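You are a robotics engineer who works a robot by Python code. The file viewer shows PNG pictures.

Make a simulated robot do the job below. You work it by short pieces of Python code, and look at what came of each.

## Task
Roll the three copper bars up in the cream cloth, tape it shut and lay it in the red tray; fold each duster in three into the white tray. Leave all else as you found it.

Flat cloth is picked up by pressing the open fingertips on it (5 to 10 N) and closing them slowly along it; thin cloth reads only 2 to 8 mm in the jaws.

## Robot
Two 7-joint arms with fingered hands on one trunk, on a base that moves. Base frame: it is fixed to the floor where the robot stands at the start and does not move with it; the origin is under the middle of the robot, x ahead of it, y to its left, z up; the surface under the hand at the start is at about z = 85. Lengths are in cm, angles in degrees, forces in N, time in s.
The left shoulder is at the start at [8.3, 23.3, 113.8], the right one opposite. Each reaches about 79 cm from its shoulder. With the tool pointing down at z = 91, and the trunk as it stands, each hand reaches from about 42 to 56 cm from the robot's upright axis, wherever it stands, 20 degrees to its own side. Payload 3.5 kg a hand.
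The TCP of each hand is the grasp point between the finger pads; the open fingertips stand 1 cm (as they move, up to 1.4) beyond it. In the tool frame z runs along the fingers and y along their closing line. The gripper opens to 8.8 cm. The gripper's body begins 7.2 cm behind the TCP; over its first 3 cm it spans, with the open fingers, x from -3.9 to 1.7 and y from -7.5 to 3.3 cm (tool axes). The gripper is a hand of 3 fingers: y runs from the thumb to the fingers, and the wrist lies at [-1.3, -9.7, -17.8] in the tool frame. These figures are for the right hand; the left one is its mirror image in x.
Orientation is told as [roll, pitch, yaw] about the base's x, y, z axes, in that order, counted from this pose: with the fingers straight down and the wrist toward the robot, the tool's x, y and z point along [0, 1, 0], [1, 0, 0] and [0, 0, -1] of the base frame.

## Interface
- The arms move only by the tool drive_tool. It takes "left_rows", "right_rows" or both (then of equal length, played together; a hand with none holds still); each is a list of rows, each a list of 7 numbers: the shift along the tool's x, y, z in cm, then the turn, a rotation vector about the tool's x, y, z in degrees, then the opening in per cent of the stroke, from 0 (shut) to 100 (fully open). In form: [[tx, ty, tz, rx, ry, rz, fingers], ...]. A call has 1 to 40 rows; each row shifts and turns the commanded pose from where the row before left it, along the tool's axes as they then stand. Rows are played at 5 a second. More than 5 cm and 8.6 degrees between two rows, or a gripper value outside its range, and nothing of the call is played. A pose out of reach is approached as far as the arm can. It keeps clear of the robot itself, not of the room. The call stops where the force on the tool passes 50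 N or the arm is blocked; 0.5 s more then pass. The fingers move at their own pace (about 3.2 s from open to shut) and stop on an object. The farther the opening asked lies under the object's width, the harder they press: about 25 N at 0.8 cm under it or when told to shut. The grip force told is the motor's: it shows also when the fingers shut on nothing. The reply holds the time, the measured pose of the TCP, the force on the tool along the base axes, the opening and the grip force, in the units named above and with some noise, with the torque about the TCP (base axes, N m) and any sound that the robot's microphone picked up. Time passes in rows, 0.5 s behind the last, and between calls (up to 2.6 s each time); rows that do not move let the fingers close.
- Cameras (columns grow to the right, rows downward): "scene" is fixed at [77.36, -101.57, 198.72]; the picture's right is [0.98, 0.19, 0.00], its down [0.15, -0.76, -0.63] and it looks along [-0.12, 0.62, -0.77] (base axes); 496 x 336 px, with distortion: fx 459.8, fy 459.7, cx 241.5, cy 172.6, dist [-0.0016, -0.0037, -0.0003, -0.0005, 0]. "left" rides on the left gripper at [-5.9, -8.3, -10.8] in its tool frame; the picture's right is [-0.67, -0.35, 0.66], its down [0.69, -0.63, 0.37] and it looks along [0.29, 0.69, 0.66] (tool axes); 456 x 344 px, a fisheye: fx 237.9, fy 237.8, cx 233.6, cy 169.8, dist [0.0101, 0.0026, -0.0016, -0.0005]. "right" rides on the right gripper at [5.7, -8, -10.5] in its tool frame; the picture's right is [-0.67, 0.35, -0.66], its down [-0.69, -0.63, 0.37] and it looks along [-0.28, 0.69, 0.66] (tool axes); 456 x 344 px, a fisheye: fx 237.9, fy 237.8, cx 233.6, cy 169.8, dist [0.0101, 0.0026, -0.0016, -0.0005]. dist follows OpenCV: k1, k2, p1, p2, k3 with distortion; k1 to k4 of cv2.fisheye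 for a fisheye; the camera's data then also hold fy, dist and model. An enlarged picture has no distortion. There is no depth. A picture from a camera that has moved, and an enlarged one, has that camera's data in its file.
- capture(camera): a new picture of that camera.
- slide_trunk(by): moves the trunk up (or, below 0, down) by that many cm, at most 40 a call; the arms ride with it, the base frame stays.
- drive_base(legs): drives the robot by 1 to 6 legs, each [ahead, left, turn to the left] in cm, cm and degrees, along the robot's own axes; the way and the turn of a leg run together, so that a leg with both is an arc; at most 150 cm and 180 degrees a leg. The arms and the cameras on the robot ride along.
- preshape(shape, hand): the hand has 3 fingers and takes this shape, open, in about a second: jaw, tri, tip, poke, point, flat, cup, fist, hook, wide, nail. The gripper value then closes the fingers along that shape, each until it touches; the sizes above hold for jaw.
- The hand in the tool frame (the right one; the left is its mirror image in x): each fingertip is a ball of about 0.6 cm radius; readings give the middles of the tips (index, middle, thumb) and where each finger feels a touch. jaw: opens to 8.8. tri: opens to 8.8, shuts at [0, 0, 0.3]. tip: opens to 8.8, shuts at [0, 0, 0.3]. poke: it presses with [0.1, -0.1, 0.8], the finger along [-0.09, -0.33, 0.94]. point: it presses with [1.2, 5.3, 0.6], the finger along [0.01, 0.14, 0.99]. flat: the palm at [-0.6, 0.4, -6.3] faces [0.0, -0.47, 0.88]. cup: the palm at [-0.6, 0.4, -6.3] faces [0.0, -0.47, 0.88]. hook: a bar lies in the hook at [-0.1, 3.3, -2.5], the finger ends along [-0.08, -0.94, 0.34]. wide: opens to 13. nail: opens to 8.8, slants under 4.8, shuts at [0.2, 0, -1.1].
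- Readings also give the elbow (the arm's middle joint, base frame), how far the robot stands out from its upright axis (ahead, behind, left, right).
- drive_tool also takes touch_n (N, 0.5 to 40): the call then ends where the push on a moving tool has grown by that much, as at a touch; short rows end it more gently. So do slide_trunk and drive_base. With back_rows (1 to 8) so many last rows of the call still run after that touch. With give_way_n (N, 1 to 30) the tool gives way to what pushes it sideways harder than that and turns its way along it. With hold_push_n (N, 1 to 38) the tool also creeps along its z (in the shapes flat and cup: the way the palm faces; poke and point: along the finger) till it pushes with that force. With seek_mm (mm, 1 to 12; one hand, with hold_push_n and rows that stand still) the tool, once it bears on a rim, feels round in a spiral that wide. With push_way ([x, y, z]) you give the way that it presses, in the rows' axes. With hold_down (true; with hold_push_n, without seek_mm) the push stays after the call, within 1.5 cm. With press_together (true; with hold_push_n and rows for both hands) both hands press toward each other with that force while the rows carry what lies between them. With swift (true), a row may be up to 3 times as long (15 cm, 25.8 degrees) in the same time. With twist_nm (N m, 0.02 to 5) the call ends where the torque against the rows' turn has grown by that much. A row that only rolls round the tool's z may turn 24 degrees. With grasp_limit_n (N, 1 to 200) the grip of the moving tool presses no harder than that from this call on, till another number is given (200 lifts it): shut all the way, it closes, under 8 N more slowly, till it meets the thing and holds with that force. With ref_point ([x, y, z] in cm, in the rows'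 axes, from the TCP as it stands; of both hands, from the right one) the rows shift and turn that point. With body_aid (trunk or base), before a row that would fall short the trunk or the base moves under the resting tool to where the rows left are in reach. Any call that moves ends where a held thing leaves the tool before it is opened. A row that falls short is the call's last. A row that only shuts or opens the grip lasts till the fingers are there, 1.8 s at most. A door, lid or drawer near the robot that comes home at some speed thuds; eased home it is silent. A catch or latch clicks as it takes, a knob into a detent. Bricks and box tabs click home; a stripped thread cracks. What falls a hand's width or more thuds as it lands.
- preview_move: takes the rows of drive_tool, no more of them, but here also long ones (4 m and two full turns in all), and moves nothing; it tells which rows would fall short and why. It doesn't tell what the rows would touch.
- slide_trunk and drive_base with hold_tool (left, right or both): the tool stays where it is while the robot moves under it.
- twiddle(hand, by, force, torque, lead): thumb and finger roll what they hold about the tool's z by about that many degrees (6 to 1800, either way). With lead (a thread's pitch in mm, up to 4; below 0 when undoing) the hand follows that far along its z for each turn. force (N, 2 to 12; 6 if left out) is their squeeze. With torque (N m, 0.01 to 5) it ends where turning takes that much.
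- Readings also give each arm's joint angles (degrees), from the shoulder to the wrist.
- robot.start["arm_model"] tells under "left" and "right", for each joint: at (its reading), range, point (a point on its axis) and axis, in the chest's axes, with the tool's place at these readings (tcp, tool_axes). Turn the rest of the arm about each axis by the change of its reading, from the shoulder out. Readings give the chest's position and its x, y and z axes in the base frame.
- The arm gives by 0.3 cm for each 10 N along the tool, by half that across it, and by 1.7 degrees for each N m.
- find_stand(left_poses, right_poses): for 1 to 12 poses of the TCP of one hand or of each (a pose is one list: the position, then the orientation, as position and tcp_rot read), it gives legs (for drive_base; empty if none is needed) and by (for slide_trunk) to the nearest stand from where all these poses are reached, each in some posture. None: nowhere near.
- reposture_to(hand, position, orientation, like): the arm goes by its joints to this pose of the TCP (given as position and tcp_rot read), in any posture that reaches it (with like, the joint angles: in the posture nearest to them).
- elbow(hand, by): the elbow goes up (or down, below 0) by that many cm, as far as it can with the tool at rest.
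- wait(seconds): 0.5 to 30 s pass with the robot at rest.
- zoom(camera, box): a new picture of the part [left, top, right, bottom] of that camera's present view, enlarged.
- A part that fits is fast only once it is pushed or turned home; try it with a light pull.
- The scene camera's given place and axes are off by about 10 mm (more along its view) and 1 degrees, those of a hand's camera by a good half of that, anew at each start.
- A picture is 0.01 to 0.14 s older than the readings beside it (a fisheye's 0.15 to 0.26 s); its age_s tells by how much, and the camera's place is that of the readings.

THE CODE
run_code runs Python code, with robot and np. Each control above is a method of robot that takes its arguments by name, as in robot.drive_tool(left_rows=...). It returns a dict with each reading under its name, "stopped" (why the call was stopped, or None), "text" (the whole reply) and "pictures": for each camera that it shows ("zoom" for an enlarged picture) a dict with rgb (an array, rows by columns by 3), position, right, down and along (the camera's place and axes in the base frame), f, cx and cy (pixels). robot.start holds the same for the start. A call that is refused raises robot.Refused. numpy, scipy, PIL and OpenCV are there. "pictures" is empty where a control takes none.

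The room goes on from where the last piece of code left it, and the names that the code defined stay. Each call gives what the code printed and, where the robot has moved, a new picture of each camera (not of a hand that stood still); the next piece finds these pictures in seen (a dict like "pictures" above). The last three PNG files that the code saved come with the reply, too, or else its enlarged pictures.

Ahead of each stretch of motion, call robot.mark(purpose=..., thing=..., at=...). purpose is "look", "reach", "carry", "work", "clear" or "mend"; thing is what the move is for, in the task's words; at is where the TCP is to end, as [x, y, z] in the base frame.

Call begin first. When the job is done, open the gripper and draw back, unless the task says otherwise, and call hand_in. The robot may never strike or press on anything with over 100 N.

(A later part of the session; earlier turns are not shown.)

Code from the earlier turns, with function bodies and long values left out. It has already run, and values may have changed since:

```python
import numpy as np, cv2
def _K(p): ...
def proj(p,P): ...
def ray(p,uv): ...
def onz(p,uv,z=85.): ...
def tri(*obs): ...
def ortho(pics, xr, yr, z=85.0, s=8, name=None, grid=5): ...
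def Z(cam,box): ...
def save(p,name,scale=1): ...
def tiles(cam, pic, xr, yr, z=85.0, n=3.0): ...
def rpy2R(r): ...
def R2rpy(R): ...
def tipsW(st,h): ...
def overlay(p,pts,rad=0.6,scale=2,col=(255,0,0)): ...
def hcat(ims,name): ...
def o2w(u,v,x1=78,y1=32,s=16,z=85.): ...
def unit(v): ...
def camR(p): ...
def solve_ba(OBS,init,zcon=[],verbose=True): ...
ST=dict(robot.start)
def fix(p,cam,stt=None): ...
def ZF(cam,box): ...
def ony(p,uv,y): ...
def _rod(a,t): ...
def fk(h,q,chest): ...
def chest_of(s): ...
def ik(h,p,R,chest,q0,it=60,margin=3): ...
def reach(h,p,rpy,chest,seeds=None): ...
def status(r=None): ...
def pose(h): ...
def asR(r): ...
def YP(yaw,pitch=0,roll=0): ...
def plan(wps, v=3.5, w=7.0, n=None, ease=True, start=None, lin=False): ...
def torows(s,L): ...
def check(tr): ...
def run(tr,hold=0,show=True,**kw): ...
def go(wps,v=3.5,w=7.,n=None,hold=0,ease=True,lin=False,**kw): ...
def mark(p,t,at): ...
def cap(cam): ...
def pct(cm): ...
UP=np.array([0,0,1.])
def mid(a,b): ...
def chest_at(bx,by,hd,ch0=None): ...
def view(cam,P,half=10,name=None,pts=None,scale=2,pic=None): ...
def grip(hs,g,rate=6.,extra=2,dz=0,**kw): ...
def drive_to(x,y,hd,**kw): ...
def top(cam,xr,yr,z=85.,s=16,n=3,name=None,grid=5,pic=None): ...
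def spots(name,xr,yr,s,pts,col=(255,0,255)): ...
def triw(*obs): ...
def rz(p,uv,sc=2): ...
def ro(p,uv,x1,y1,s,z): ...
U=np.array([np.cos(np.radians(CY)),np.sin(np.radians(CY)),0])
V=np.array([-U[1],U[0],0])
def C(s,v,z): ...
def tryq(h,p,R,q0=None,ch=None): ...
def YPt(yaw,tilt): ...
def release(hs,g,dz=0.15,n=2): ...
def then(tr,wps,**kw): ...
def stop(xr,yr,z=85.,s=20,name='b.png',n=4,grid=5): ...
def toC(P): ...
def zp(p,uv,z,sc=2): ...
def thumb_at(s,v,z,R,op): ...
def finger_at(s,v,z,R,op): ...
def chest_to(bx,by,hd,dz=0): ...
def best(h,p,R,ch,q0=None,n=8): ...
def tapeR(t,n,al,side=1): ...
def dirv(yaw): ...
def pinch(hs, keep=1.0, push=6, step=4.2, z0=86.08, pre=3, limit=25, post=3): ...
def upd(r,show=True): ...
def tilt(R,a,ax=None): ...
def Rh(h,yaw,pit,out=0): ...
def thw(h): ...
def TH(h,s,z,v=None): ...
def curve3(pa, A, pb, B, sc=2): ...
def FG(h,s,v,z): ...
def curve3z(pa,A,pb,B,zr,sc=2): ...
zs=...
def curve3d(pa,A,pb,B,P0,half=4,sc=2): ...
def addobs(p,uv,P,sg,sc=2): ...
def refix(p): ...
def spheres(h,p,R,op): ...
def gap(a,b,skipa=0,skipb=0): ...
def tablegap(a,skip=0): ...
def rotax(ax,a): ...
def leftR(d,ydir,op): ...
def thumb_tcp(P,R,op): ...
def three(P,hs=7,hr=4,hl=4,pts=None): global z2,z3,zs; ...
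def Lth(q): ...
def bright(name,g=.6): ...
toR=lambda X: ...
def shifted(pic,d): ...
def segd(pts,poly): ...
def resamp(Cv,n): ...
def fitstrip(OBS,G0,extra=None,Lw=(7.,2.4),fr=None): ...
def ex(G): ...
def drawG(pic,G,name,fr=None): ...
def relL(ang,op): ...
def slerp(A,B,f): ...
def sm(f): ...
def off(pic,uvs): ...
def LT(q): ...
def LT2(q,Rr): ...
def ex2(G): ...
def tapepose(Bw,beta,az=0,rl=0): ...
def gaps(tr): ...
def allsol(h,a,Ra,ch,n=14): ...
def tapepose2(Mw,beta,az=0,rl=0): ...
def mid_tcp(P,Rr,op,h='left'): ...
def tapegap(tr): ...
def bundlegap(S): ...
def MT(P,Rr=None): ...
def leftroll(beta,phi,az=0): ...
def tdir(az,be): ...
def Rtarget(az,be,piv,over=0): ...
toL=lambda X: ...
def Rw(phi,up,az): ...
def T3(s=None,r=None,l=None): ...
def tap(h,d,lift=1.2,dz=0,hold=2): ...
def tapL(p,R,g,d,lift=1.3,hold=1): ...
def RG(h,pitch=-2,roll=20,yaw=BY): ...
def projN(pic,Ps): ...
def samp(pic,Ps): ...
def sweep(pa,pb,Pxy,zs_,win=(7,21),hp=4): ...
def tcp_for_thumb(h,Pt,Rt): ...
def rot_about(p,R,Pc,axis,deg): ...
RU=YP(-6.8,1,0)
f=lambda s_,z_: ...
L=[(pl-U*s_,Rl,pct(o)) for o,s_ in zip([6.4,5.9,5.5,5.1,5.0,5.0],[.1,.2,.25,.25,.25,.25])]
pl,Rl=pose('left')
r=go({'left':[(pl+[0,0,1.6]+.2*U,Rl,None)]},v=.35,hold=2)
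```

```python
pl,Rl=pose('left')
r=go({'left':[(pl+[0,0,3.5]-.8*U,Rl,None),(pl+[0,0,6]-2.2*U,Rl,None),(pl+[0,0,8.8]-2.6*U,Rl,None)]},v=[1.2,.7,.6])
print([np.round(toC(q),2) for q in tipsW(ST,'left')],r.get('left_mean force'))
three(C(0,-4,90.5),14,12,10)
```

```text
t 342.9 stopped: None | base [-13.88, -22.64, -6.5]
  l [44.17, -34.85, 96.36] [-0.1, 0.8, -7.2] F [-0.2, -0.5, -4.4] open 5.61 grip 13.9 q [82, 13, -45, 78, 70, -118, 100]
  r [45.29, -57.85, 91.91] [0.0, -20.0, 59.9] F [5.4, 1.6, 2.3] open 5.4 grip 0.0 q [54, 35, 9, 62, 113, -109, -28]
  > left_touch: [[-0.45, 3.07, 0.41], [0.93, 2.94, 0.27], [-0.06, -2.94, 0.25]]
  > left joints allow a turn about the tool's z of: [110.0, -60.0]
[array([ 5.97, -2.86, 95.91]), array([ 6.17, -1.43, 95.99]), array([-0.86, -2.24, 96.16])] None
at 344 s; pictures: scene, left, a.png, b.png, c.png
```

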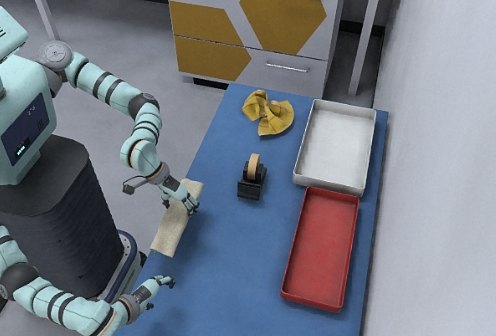

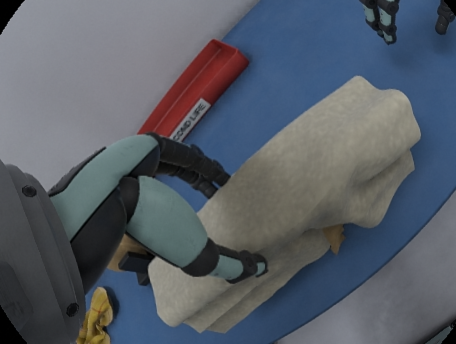

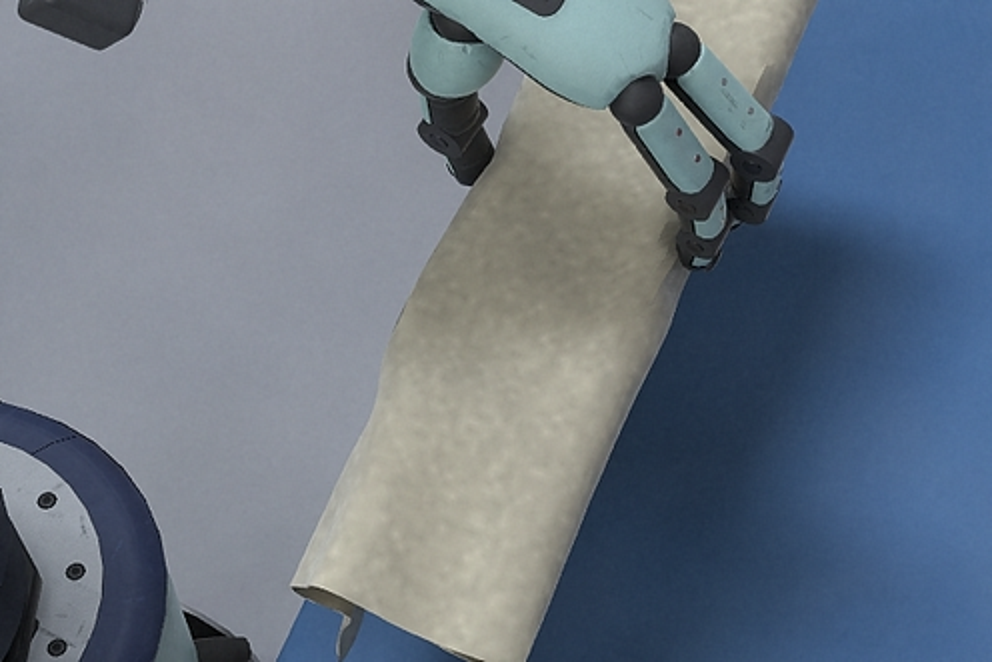

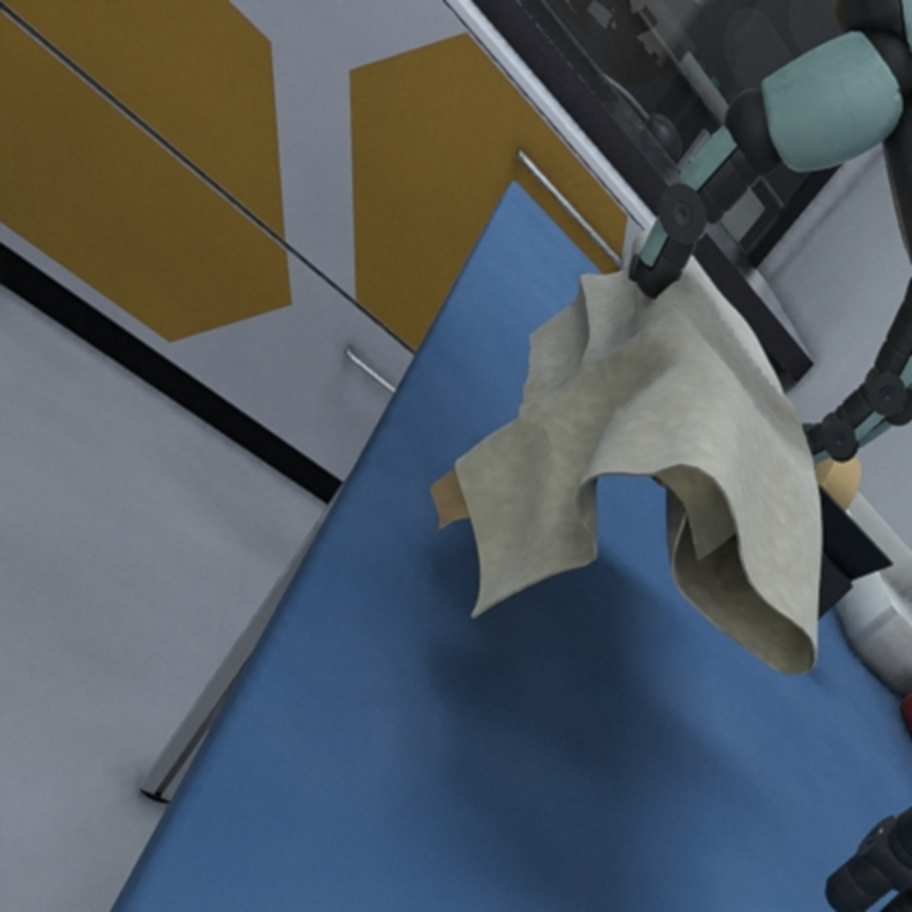

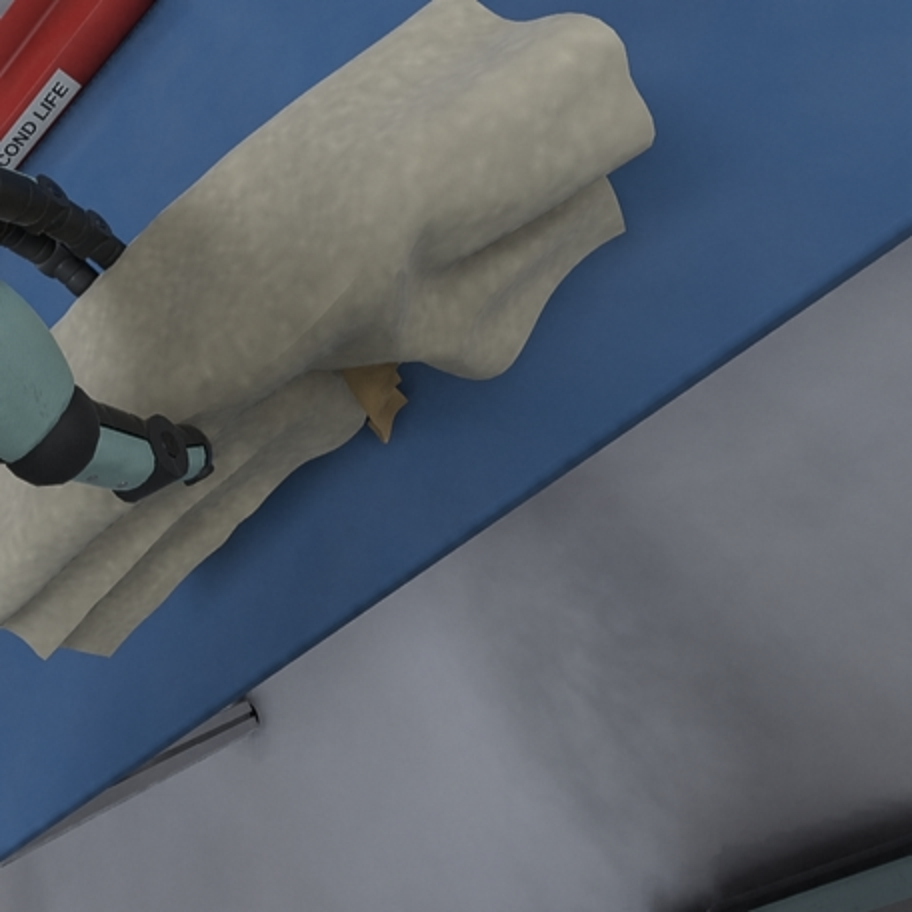

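```python
for k in [dict(r=(430,489),l=(386,443)),dict(r=(439,529),l=(408,402)),dict(r=(439,529),l=(401,378)),dict(r=(473,617),l=(624,231)),dict(r=(596,558),l=(607,177)),dict(r=(455,465),l=(495,378)),dict(r=(586,478),l=(652,138),s=(292,587))]:
    X,e=T3(**k); print(k,np.round(toC(X),2),np.round(e,2))
three(C(-0.5,-5,89.5),8,5,5)
```

```text
{'r': (430, 489), 'l': (386, 443)} [-1.74 -4.59 86.77] [0.66 0.66]
{'r': (439, 529), 'l': (408, 402)} [-1.05 -6.09 86.52] [0.65 0.65]
{'r': (439, 529), 'l': (401, 378)} [-0.77 -6.56 86.89] [1.01 1.01]
{'r': (473, 617), 'l': (624, 231)} [ -0.86 -14.17  88.83] [0.01 0.01]
{'r': (596, 558), 'l': (607, 177)} [ -0.07 -14.25  91.97] [0.44 0.44]
{'r': (455, 465), 'l': (495, 378)} [-2.32 -8.77 89.56] [0.25 0.25]
{'r': (586, 478), 'l': (652, 138), 's': (292, 587)} [ -1.02 -14.68  93.64] [0.09 0.06 0.08]
at 344 s; pictures: a.png, b.png, c.png
```

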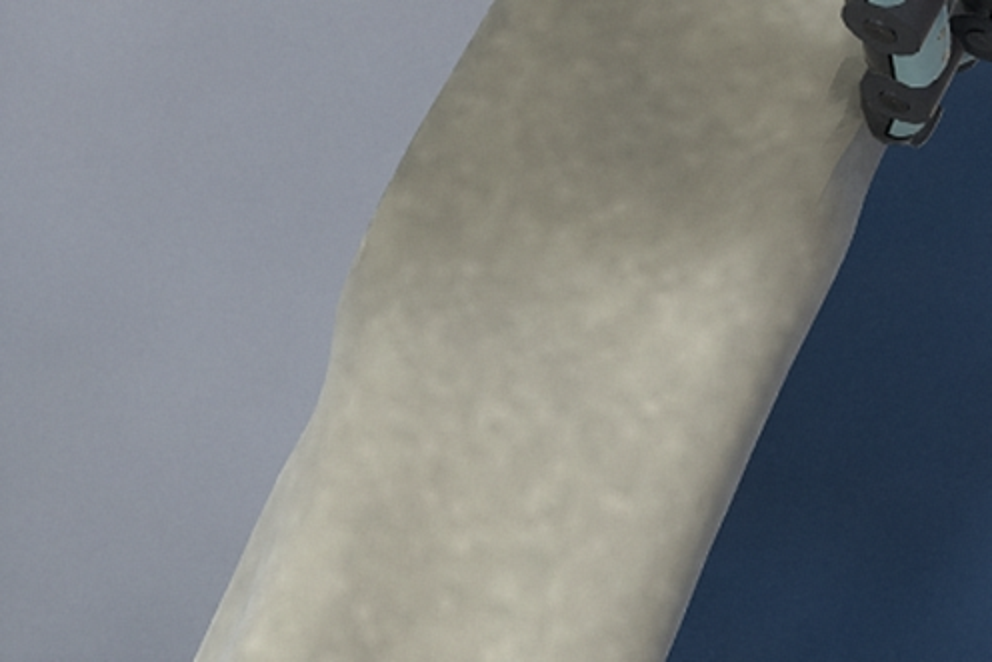

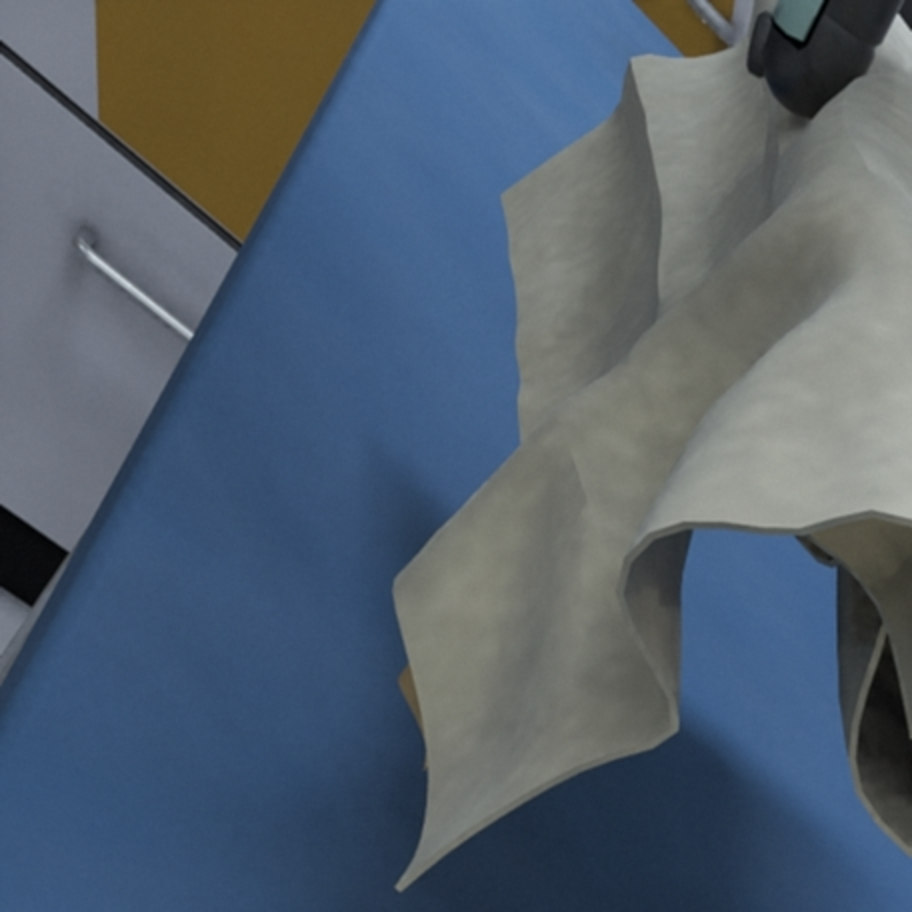

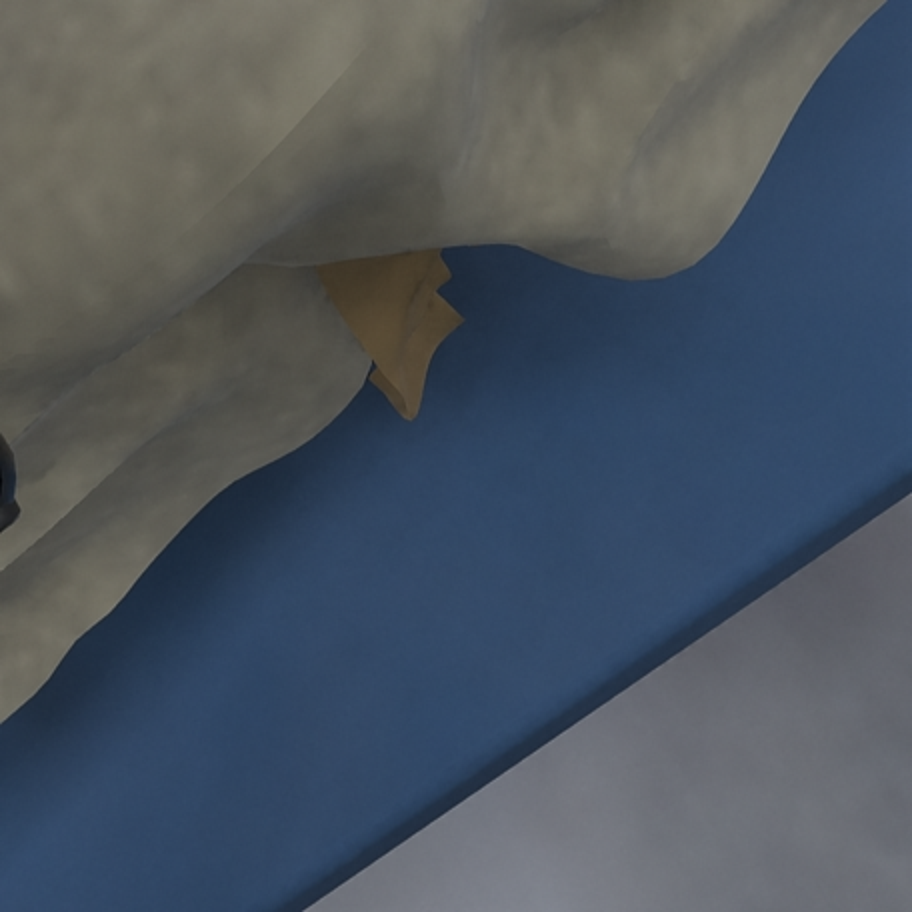

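```python
for b in [(0,-32,-6.5),(3,-36,-6.5)]:
    ch=chest_to(*b)
    for P in [(65,-45,96.9),(58,-44,93),(48.7,-43,86.2)]:
        print(b,P,best('left',np.array(P,float),RU,ch))
```

```text
(0, -32, -6.5) (65, -45, 96.9) (array([ 91.,   9., -44.,  51.,  63., -98.,  80.]), np.float64(0.01), array([ 39., -20., 109.]))
(0, -32, -6.5) (58, -44, 93) (array([  79.,   13.,  -47.,   77.,   66., -113.,   98.]), np.float64(0.0), array([ 39., -16., 103.]))
(0, -32, -6.5) (48.7, -43, 86.2) (array([  66.,   14.,  -55.,   97.,   64., -124.,  116.]), np.float64(0.01), array([ 36., -13.,  97.]))
(3, -36, -6.5) (65, -45, 96.9) (array([  82.,   17.,  -43.,   72.,   68., -111.,   90.]), np.float64(0.01), array([ 43., -19., 106.]))
(3, -36, -6.5) (58, -44, 93) (array([  73.,   19.,  -46.,   92.,   71., -123.,  106.]), np.float64(0.01), array([ 42., -16., 101.]))
(3, -36, -6.5) (48.7, -43, 86.2) (array([  61.,   19.,  -54.,  110.,   69., -133.,  122.]), np.float64(0.0), array([ 38., -13.,  95.]))
at 344 s; pictures: none, as the robot has not moved
```

```python
mark('carry','cream cloth bundle',[66,-40,96.6])
drive_to(0,-32,-6.5)
pl,Rl=pose('left')
tr=plan({'left':[(np.array([65.5,-40,96.5]),Rl,None)]},v=1.6)
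t=check(tr)
if 'every row' in t and ST['left_opening']>5.3:
    r=run(tr,hold=1)
pl,Rl=pose('left')
three(pl-3.5*U-2*V-[0,0,6],14,12,10)
```

```text
t 350.9 stopped: None | base [0.73, -32.06, -6.4]
  l [58.21, -44.42, 96.36] [-0.2, 0.7, -7.3] F [3.7, 0.5, -3.3] open 5.61 grip 13.6 q [82, 13, -45, 78, 70, -118, 100]
  r [59.28, -67.41, 91.98] [0.0, -20.0, 59.8] F [5.6, 2.4, -0.2] open 5.4 grip 0.0 q [54, 35, 9, 62, 113, -109, -28]
  > left_touch: [[-0.45, 3.02, 0.39], -, [-0.04, -2.9, 0.37]]
preview(7 rows): every row is in reach
left fingertips at the last pose, as now bent (base frame): [[68.7, -40.9, 96.0], [69.1, -39.6, 96.1], [62.0, -39.6, 96.2]]
t 352.5 stopped: None | base [0.72, -32.05, -6.4]
  l [65.54, -40.05, 96.44] [-0.1, 0.9, -7.3] F [-0.7, -0.3, -2.8] open 5.61 grip 14.0 q [84, 17, -42, 66, 66, -104, 82]
  r [59.36, -67.42, 91.92] [0.0, -20.0, 59.8] F [5.4, 2.0, 0.2] open 5.4 grip 0.0 q [54, 35, 9, 62, 113, -109, -28]
  > left_touch: [[-0.55, 2.92, 0.39], [0.95, 2.89, 0.31], [-0.04, -2.83, 0.31]]
  > left joints allow a turn about the tool's z of: [80.0, -50.0]
at 353 s; pictures: scene, right, left, a.png, b.png, c.png
```

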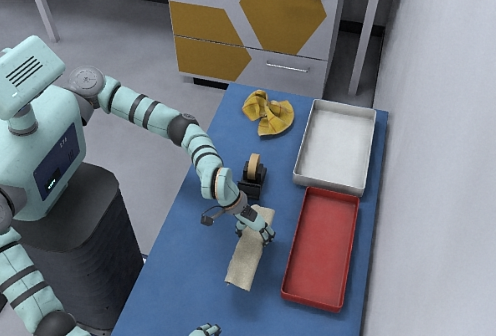

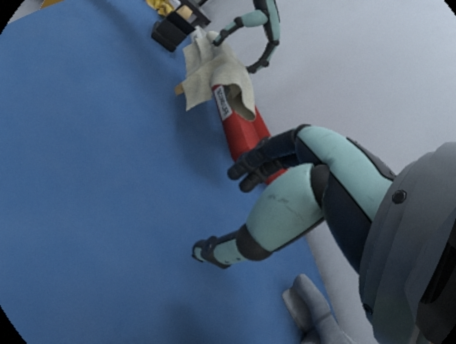

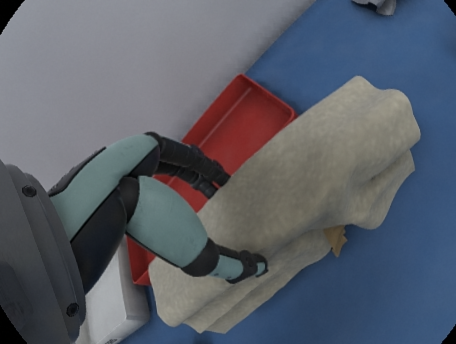

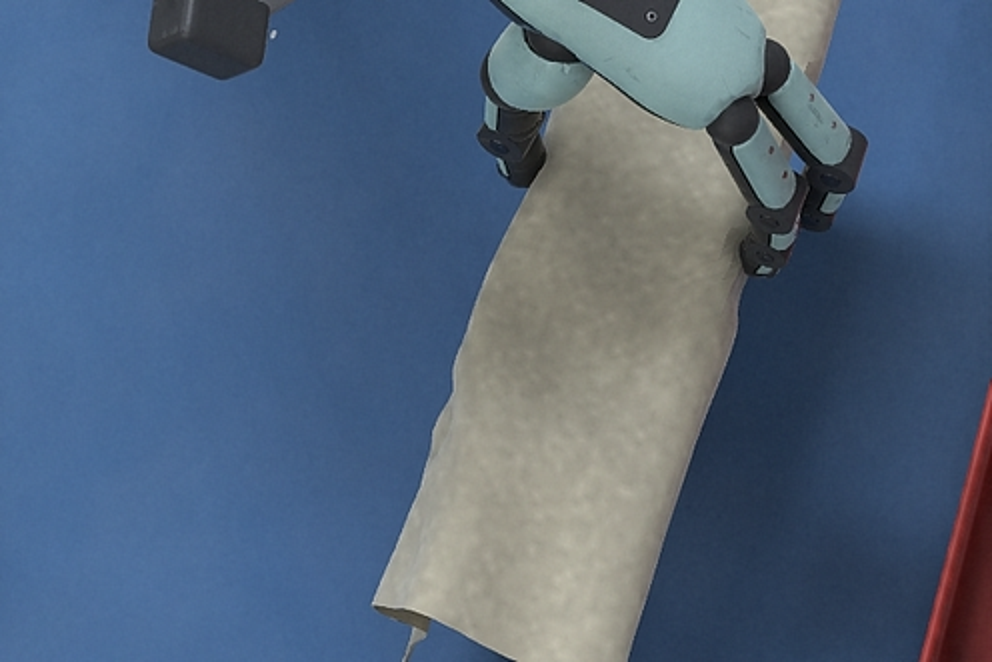

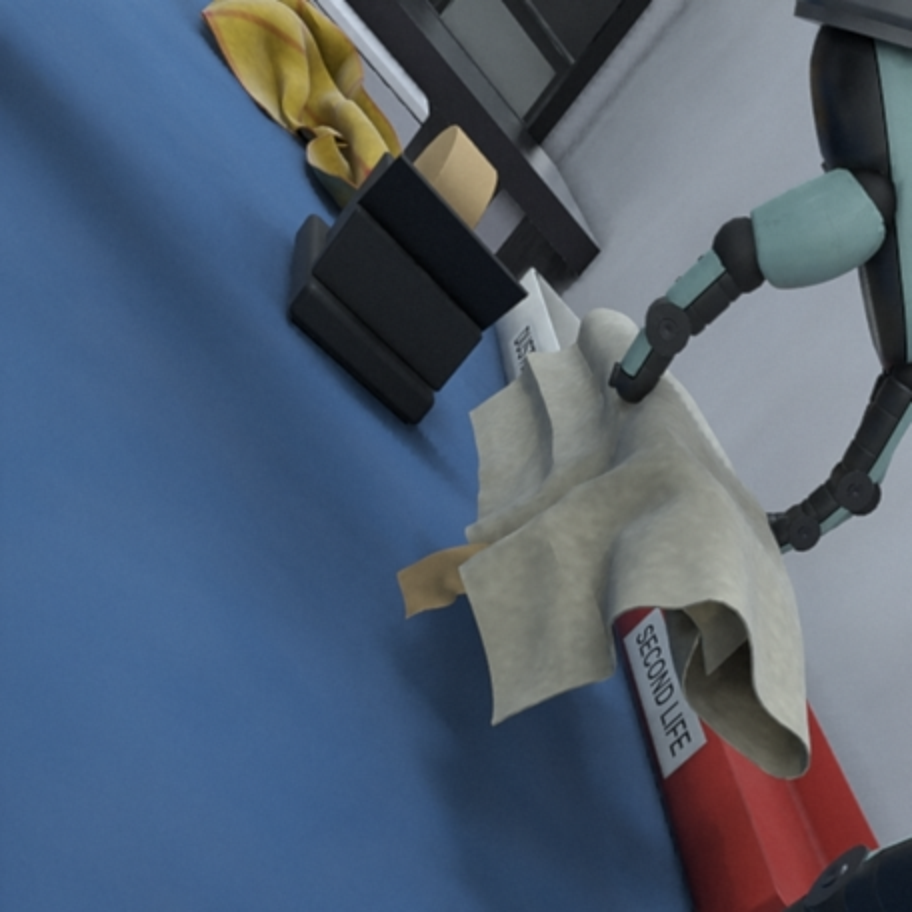

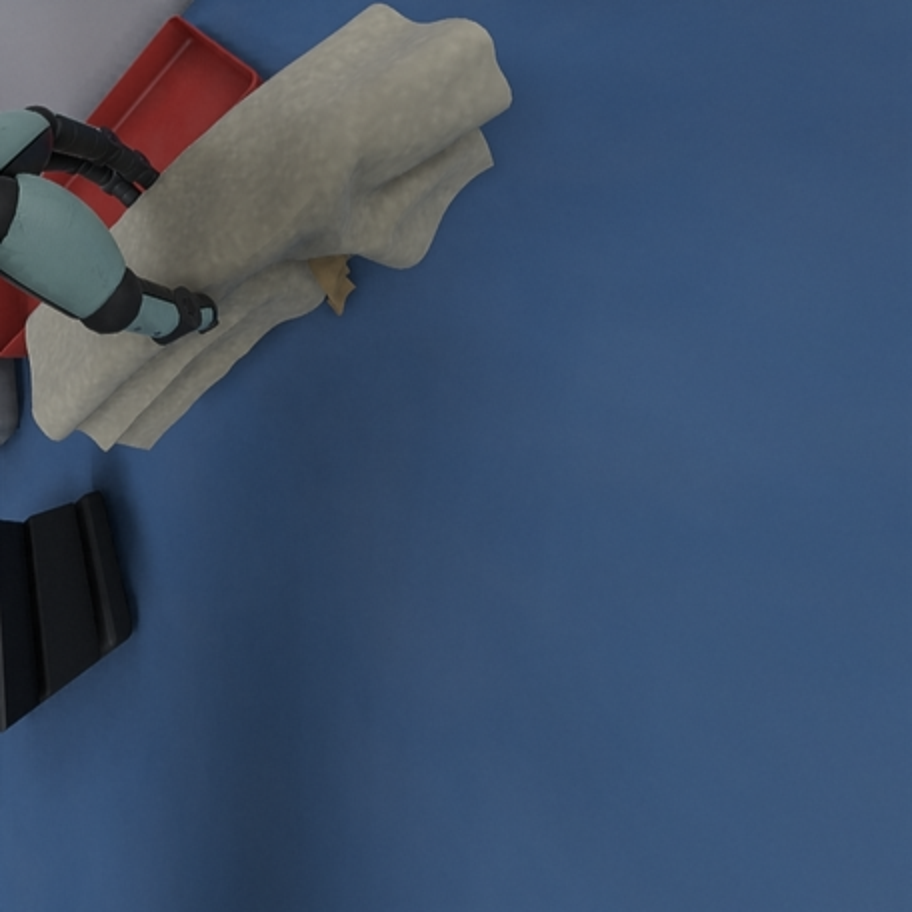

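```python
for k in [dict(r=(397,573),l=(340,316)),dict(r=(407,618),l=(355,287)),dict(r=(493,724),l=(493,164)),dict(r=(470,412),l=(150,448))]:
    X,e=T3(**k); print(k,np.round(X,2),np.round(e,2))
print(np.round(tipsW(ST,'left'),2))
pl,Rl=pose('left'); PS=pl.copy(); UB=unit(np.array([Rl[0,1],Rl[1,1],0]))
mark('work','cream cloth',[49.5,-38,86.4])
W=lambda x,z: np.array([PS[0],PS[1],z])-UB*x
r=go({'left':[(W(1.0,95.2),Rl,None),(W(3.8,93.8),Rl,None),(W(7.5,91.8),Rl,None)]},v=.9)
pl,Rl=pose('left')
three(pl-1.5*U-2*V-[0,0,4],14,11,10)
```

```text
{'r': (397, 573), 'l': (340, 316)} [ 60.45 -41.6   86.83] [0.6 0.6]
{'r': (407, 618), 'l': (355, 287)} [ 61.03 -43.2   86.44] [0.61 0.61]
{'r': (493, 724), 'l': (493, 164)} [ 60.75 -51.49  88.87] [0.07 0.07]
{'r': (470, 412), 'l': (150, 448)} [ 62.2  -28.96  89.39] [0.13 0.13]
[[ 68.78 -40.95  95.99]
 [ 69.12 -39.54  96.06]
 [ 62.04 -39.63  96.25]]
t 356.3 stopped: None | base [0.72, -32.05, -6.4]
  l [58.08, -39.05, 91.8] [-0.2, 0.8, -7.3] F [-0.3, 0.0, -2.8] open 5.61 grip 13.8 q [72, 20, -44, 89, 67, -116, 98]
  r [59.35, -67.43, 91.91] [0.1, -20.0, 59.8] F [4.9, 2.0, -0.1] open 5.4 grip 0.0 q [54, 35, 9, 62, 113, -109, -28]
  > left_touch: [[-0.5, 2.95, 0.44], [0.9, 2.9, 0.3], [-0.03, -2.92, 0.38]]
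  > left joints allow a turn about the tool's z of: [120.0, -50.0]
at 356 s; pictures: scene, left, a.png, b.png, c.png
```

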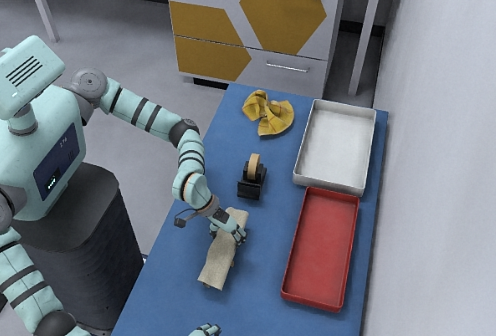

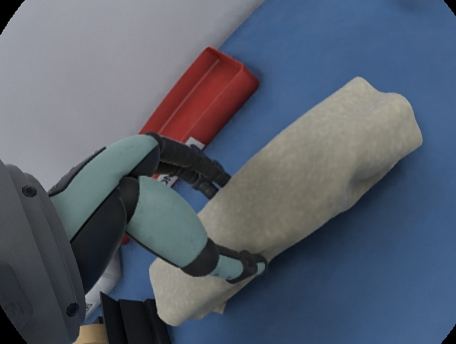

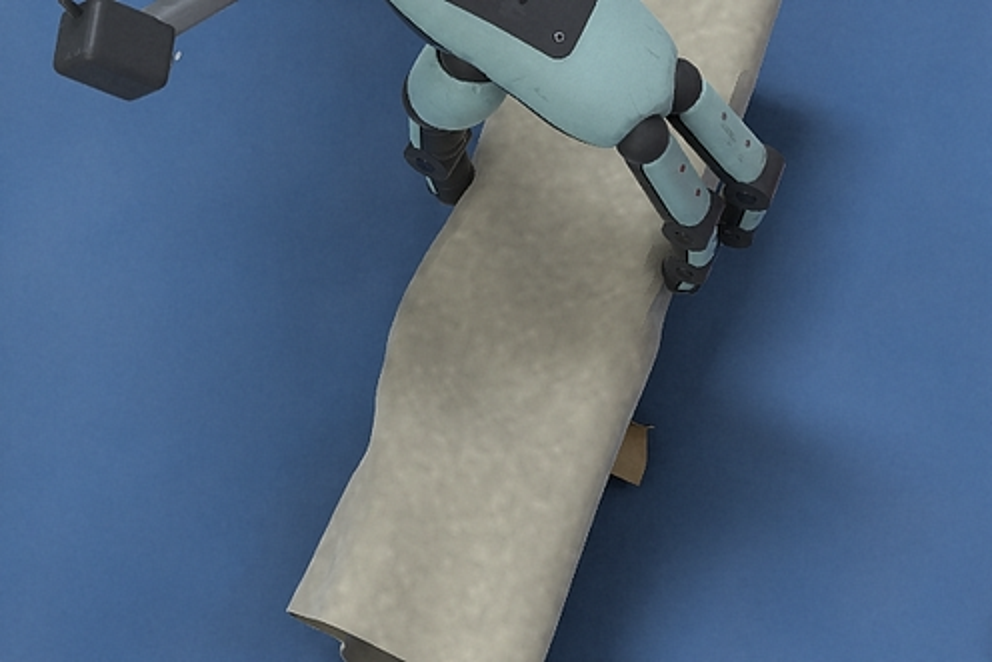

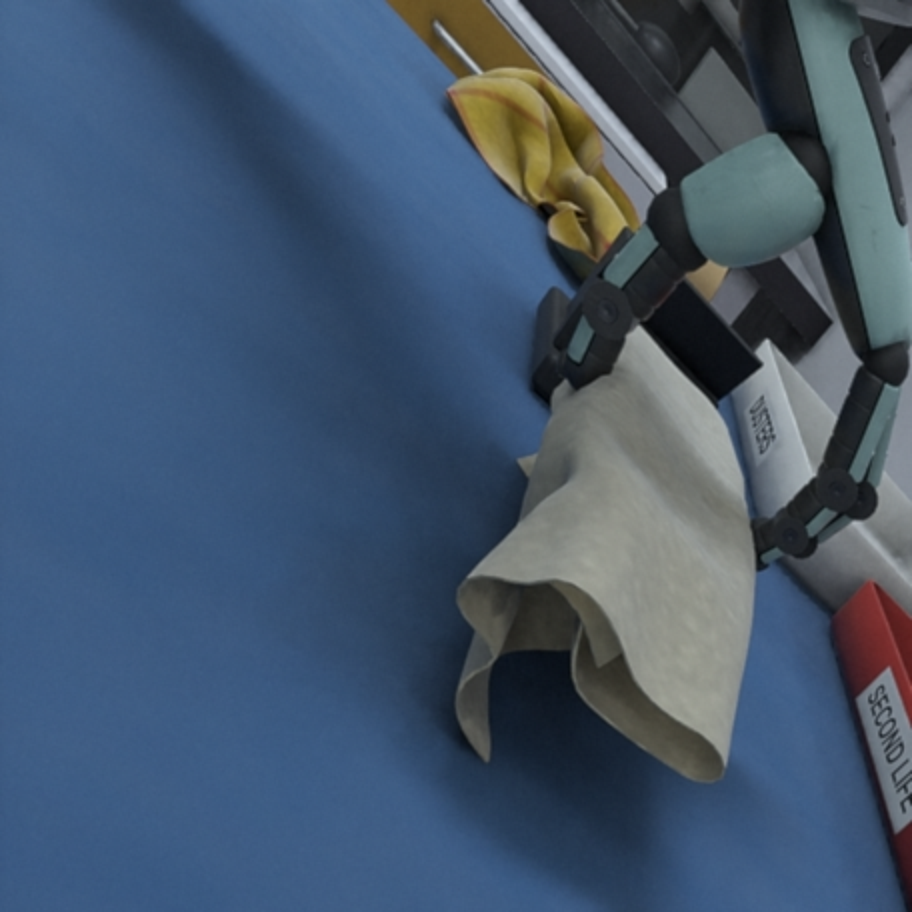

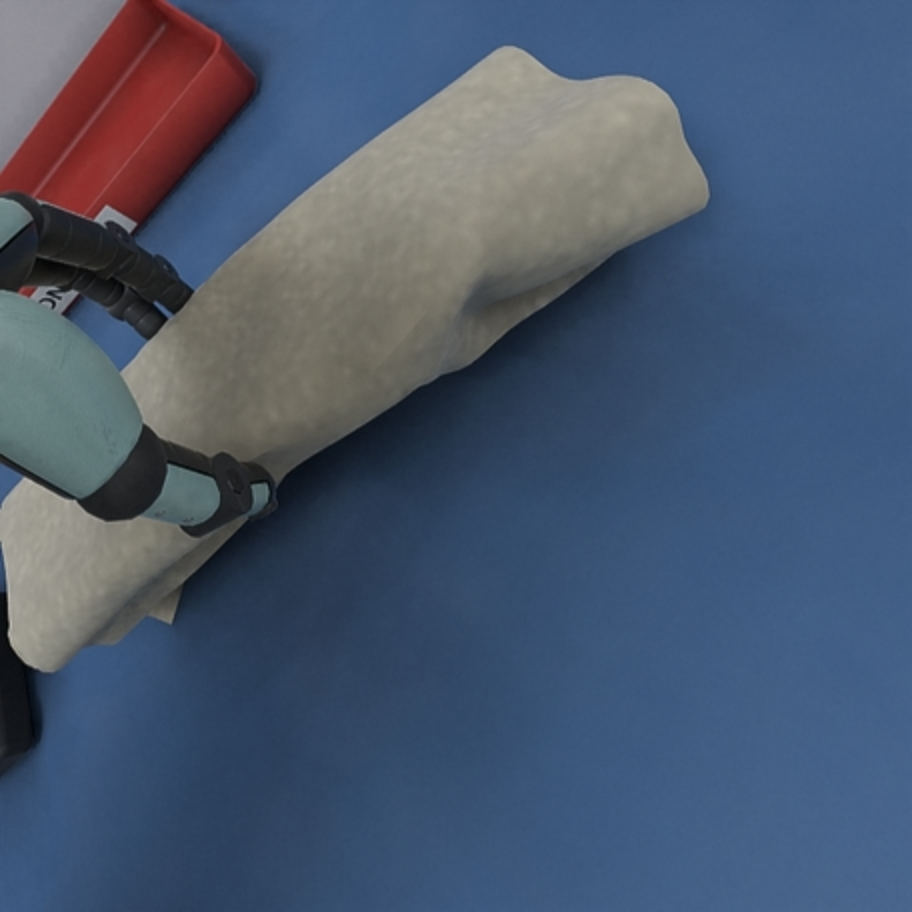

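```python
pl,Rl=pose('left')
r=go({'left':[(W(10.5,89.8),Rl,None),(W(13.8,88.1),Rl,None)]},v=.9)
pl,Rl=pose('left')
three(pl-0*U-2*V-[0,0,1.5],15,11,11)
```

```text
t 358.6 stopped: None | base [0.72, -32.05, -6.4]
  l [51.86, -38.37, 88.09] [-0.2, 0.7, -7.3] F [2.1, -0.4, -2.7] open 5.61 grip 13.8 q [64, 22, -49, 103, 67, -124, 110]
  r [59.34, -67.43, 91.92] [0.0, -20.0, 59.8] F [4.9, 2.1, 0.0] open 5.4 grip 0.0 q [54, 35, 9, 62, 113, -109, -28]
  > left_touch: [[-0.54, 2.93, 0.38], [0.91, 2.86, 0.31], [-0.03, -2.9, 0.29]]
  > left joints allow a turn about the tool's z of: [170.0, -30.0]
at 359 s; pictures: scene, left, a.png, b.png, c.png
```

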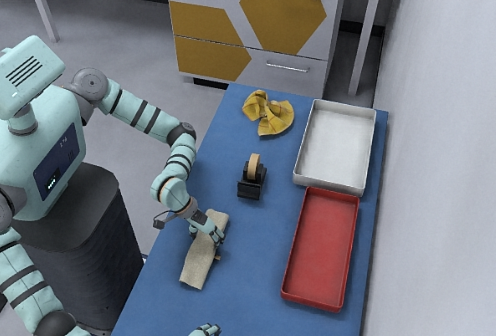

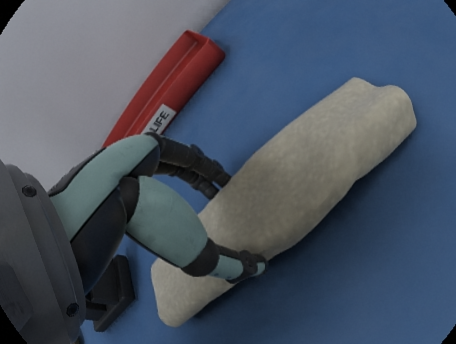

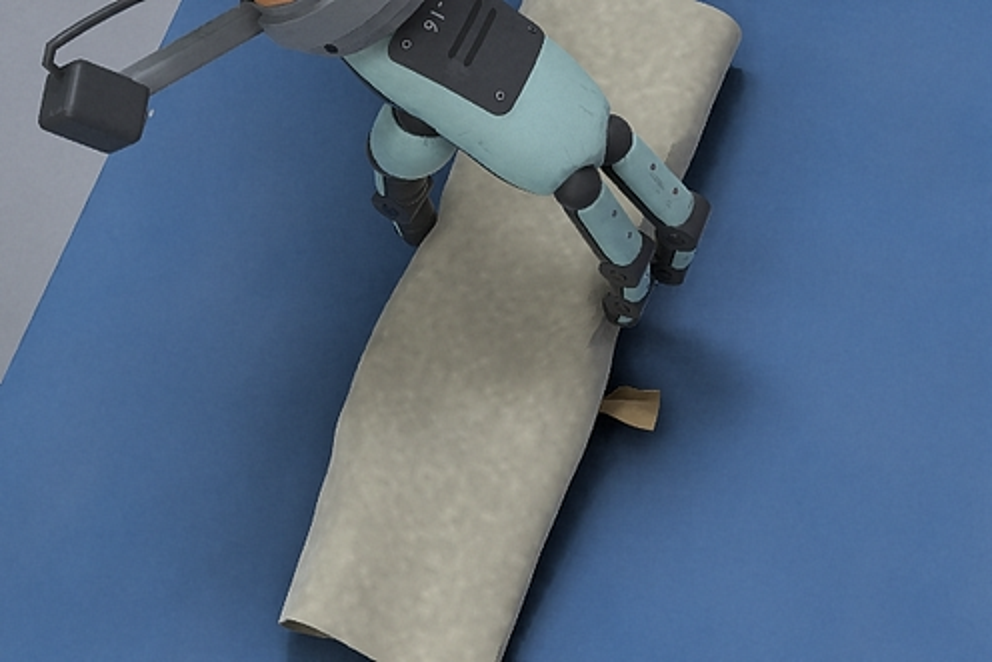

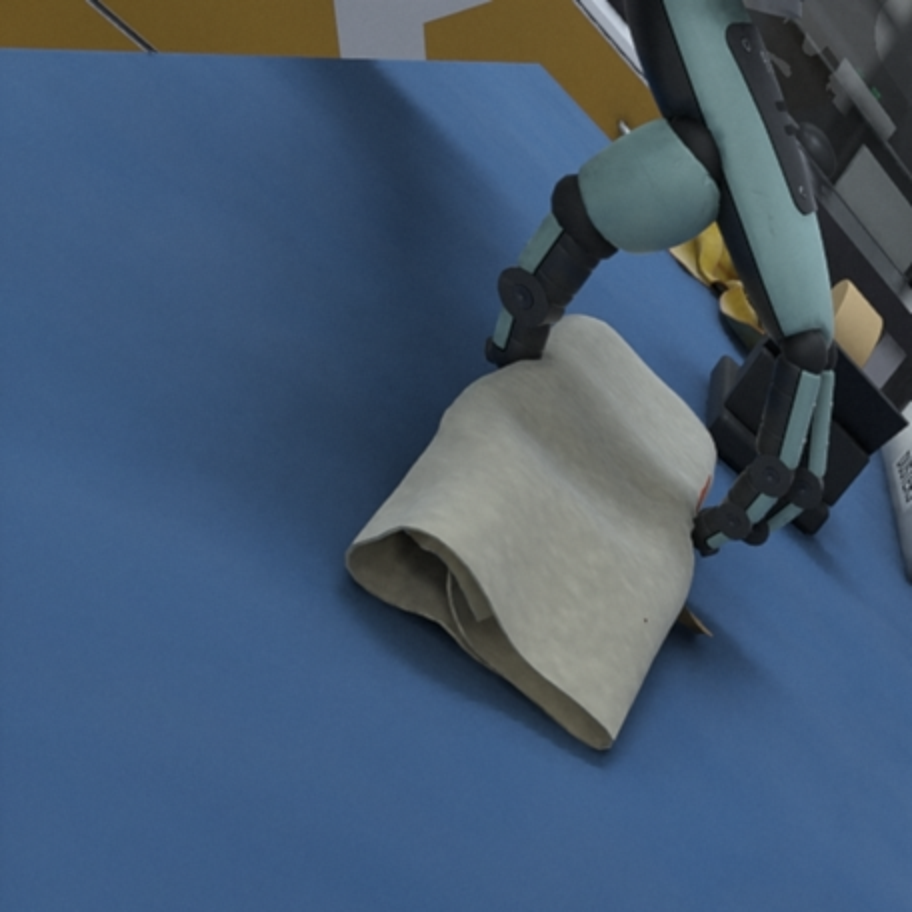

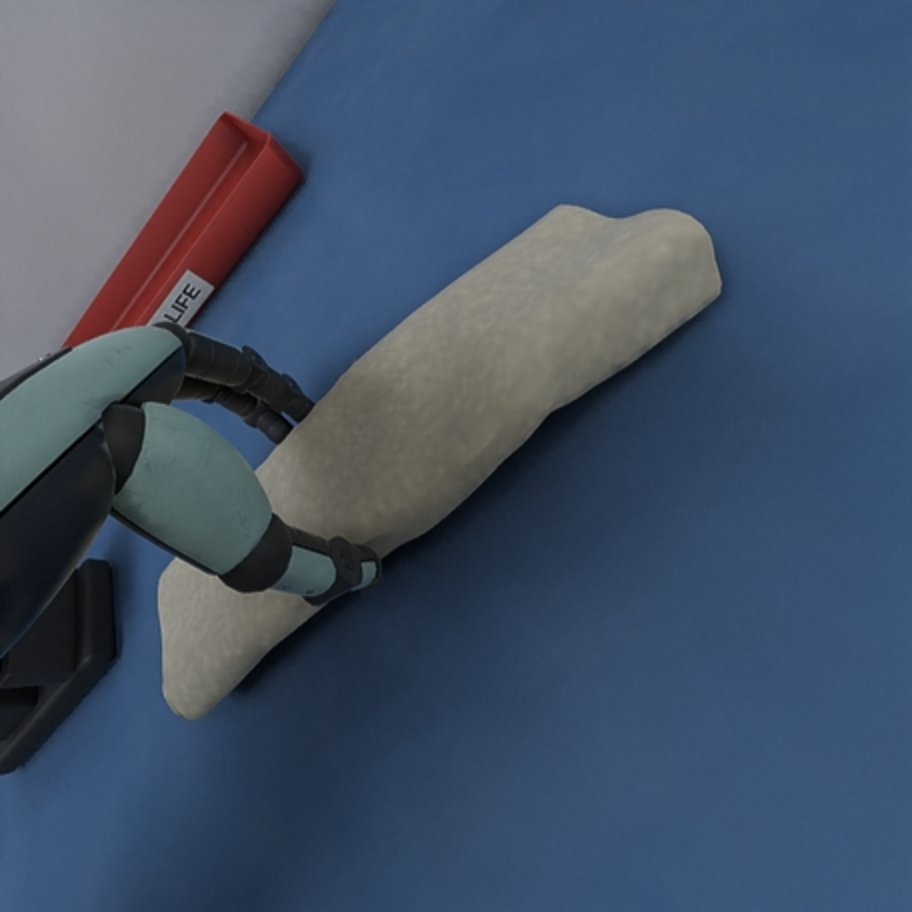

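```python
PT=zp(zs,(635,408),85.3); print(PT, np.round(tipsW(ST,'left'),2))
zs=view('scene',PT,4,'a.png'); z3=view('right',PT+[0,1.5,1],4,'b.png')
```

```text
[ 55.99 -41.31  85.3 ] [[ 55.1  -39.27  87.65]
 [ 55.44 -37.86  87.72]
 [ 48.36 -37.95  87.88]]
at 359 s; pictures: a.png, b.png
```

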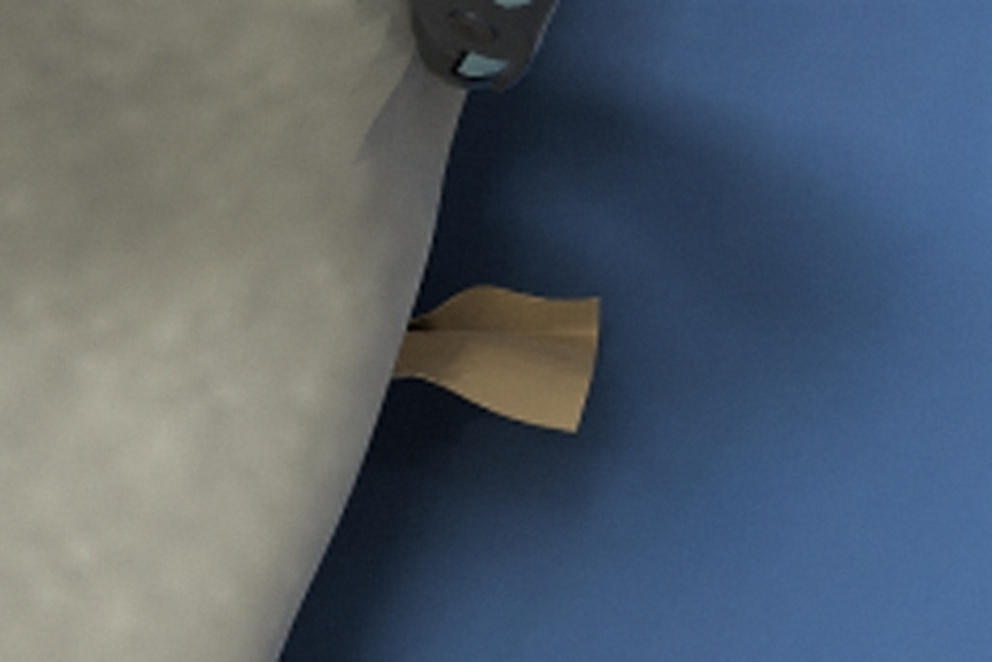

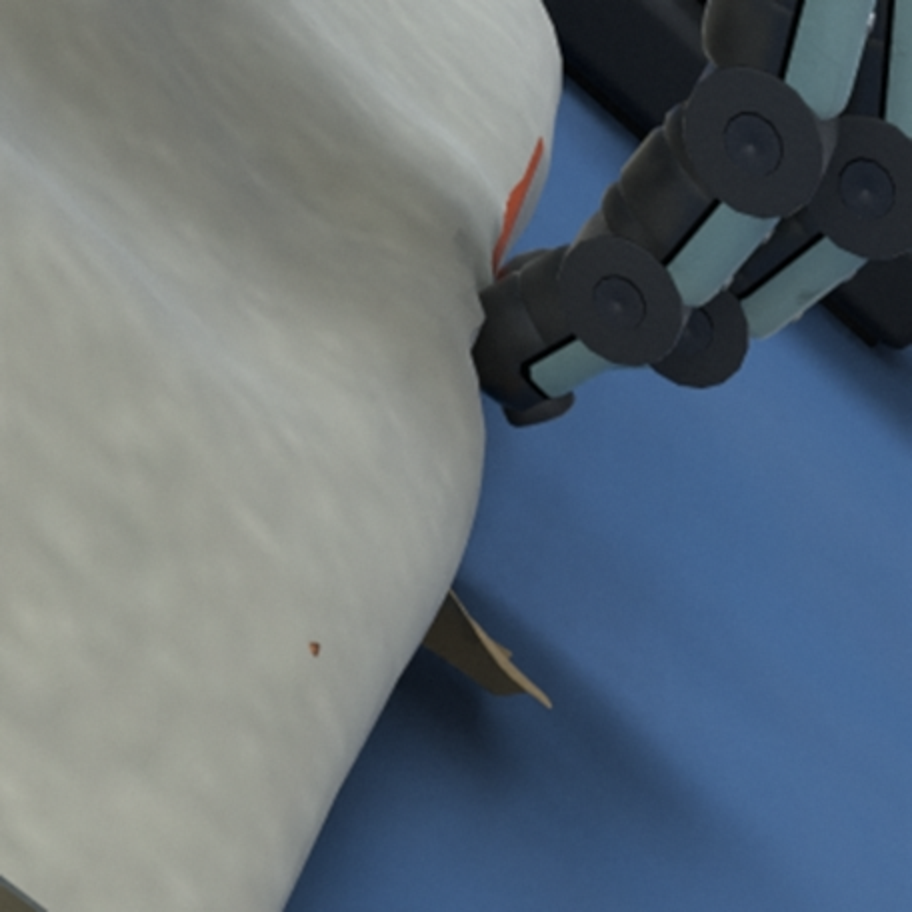

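```python
for k in [dict(s=(577,432),r=(551,707)),dict(s=(599,298),r=(512,655)),dict(s=(597,335),r=(520,692)),dict(s=(420,376),r=(452,593)),dict(s=(480,408),r=(490,642))]:
    X,e=T3(**k); print(k,np.round(X,2),np.round(e,2))
for uv in [(485,287),(410,325),(430,330),(597,335),(599,298)]:
    print(uv,[np.round(zp(zs,uv,z),2).tolist() for z in (85.05,85.6)])
```

```text
{'s': (577, 432), 'r': (551, 707)} [ 56.84 -42.23  85.83] [0.03 0.03]
{'s': (599, 298), 'r': (512, 655)} [ 56.65 -40.62  85.37] [0.05 0.05]
{'s': (597, 335), 'r': (520, 692)} [ 56.77 -40.98  85.27] [0.12 0.12]
{'s': (420, 376), 'r': (452, 593)} [ 55.44 -42.2   86.22] [0.11 0.11]
{'s': (480, 408), 'r': (490, 642)} [ 55.98 -42.3   86.06] [0.06 0.06]
(485, 287) [[55.49, -40.52, 85.05], [55.59, -40.81, 85.6]]
(410, 325) [[54.91, -41.04, 85.05], [55.01, -41.33, 85.6]]
(430, 330) [[55.1, -41.05, 85.05], [55.2, -41.34, 85.6]]
(597, 335) [[56.62, -40.8, 85.05], [56.72, -41.09, 85.6]]
(599, 298) [[56.55, -40.42, 85.05], [56.65, -40.71, 85.6]]
at 359 s; pictures: none, as the robot has not moved
```

```python
pl,Rl=pose('left'); VB=np.cross(UP,UB)
r=go({'left':[(W(15.1,87.3)-.1*VB,Rl,None),(W(15.7,86.65)-.55*VB,Rl,None)]},v=.45)
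r=go({'left':[(W(15.85,86.0)-.9*VB,Rl,None)]},v=.2,ease=False,touch_n=8)
pl,Rl=pose('left'); print(np.round(tipsW(ST,'left'),2))
PT=pl+5*UB-2.5*VB; zs=view('scene',PT,5,'a.png'); z3=view('right',PT,5,'b.png'); stop((40,62),(-58,-20),85.8,24,'c.png')
```

```text
t 360.5 stopped: None | base [0.72, -32.05, -6.4]
  l [49.92, -38.56, 86.67] [-0.2, 0.7, -7.3] F [2.7, 0.1, -2.7] open 5.61 grip 13.6 q [62, 21, -51, 105, 66, -125, 113]
  r [59.34, -67.42, 91.92] [0.0, -20.0, 59.8] F [5.2, 2.2, -0.1] open 5.4 grip 0.0 q [54, 35, 9, 62, 113, -109, -28]
  > left_touch: [[-0.49, 3.03, 0.28], [0.89, 2.92, 0.34], [-0.03, -2.94, 0.27]]
  > left joints allow a turn about the tool's z of: [190.0, -30.0]
t 362.1 stopped: stopped in row 4 (left hand): the force on the tool changed by as much as was asked; the commanded pose now lies on the row's line, as far along as the tool got | base [0.72, -32.05, -6.4]
  l [49.76, -38.81, 86.38] [-0.2, 0.6, -7.2] F [0.6, 2.9, 3.0] open 5.6 grip 13.6 q [62, 20, -51, 105, 65, -125, 113]
  r [59.33, -67.4, 91.94] [0.0, -20.0, 59.8] F [4.3, 2.0, 0.1] open 5.4 grip 0.0 q [54, 35, 9, 62, 113, -109, -28]
  > left_touch: [[-0.48, 2.97, 0.28], -, [0.09, -2.89, 0.3]]
  > left joints allow a turn about the tool's z of: [190.0, -30.0]
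  > stopped in row 4 (left hand): the force on the tool changed by as much as was asked; the commanded pose now lies on the row's line, as far along as the tool got
[[ 53.   -39.7   85.95]
 [ 53.29 -38.29  86.03]
 [ 46.31 -38.24  86.15]]
at 362 s; pictures: scene, left, a.png, b.png, c.png
```

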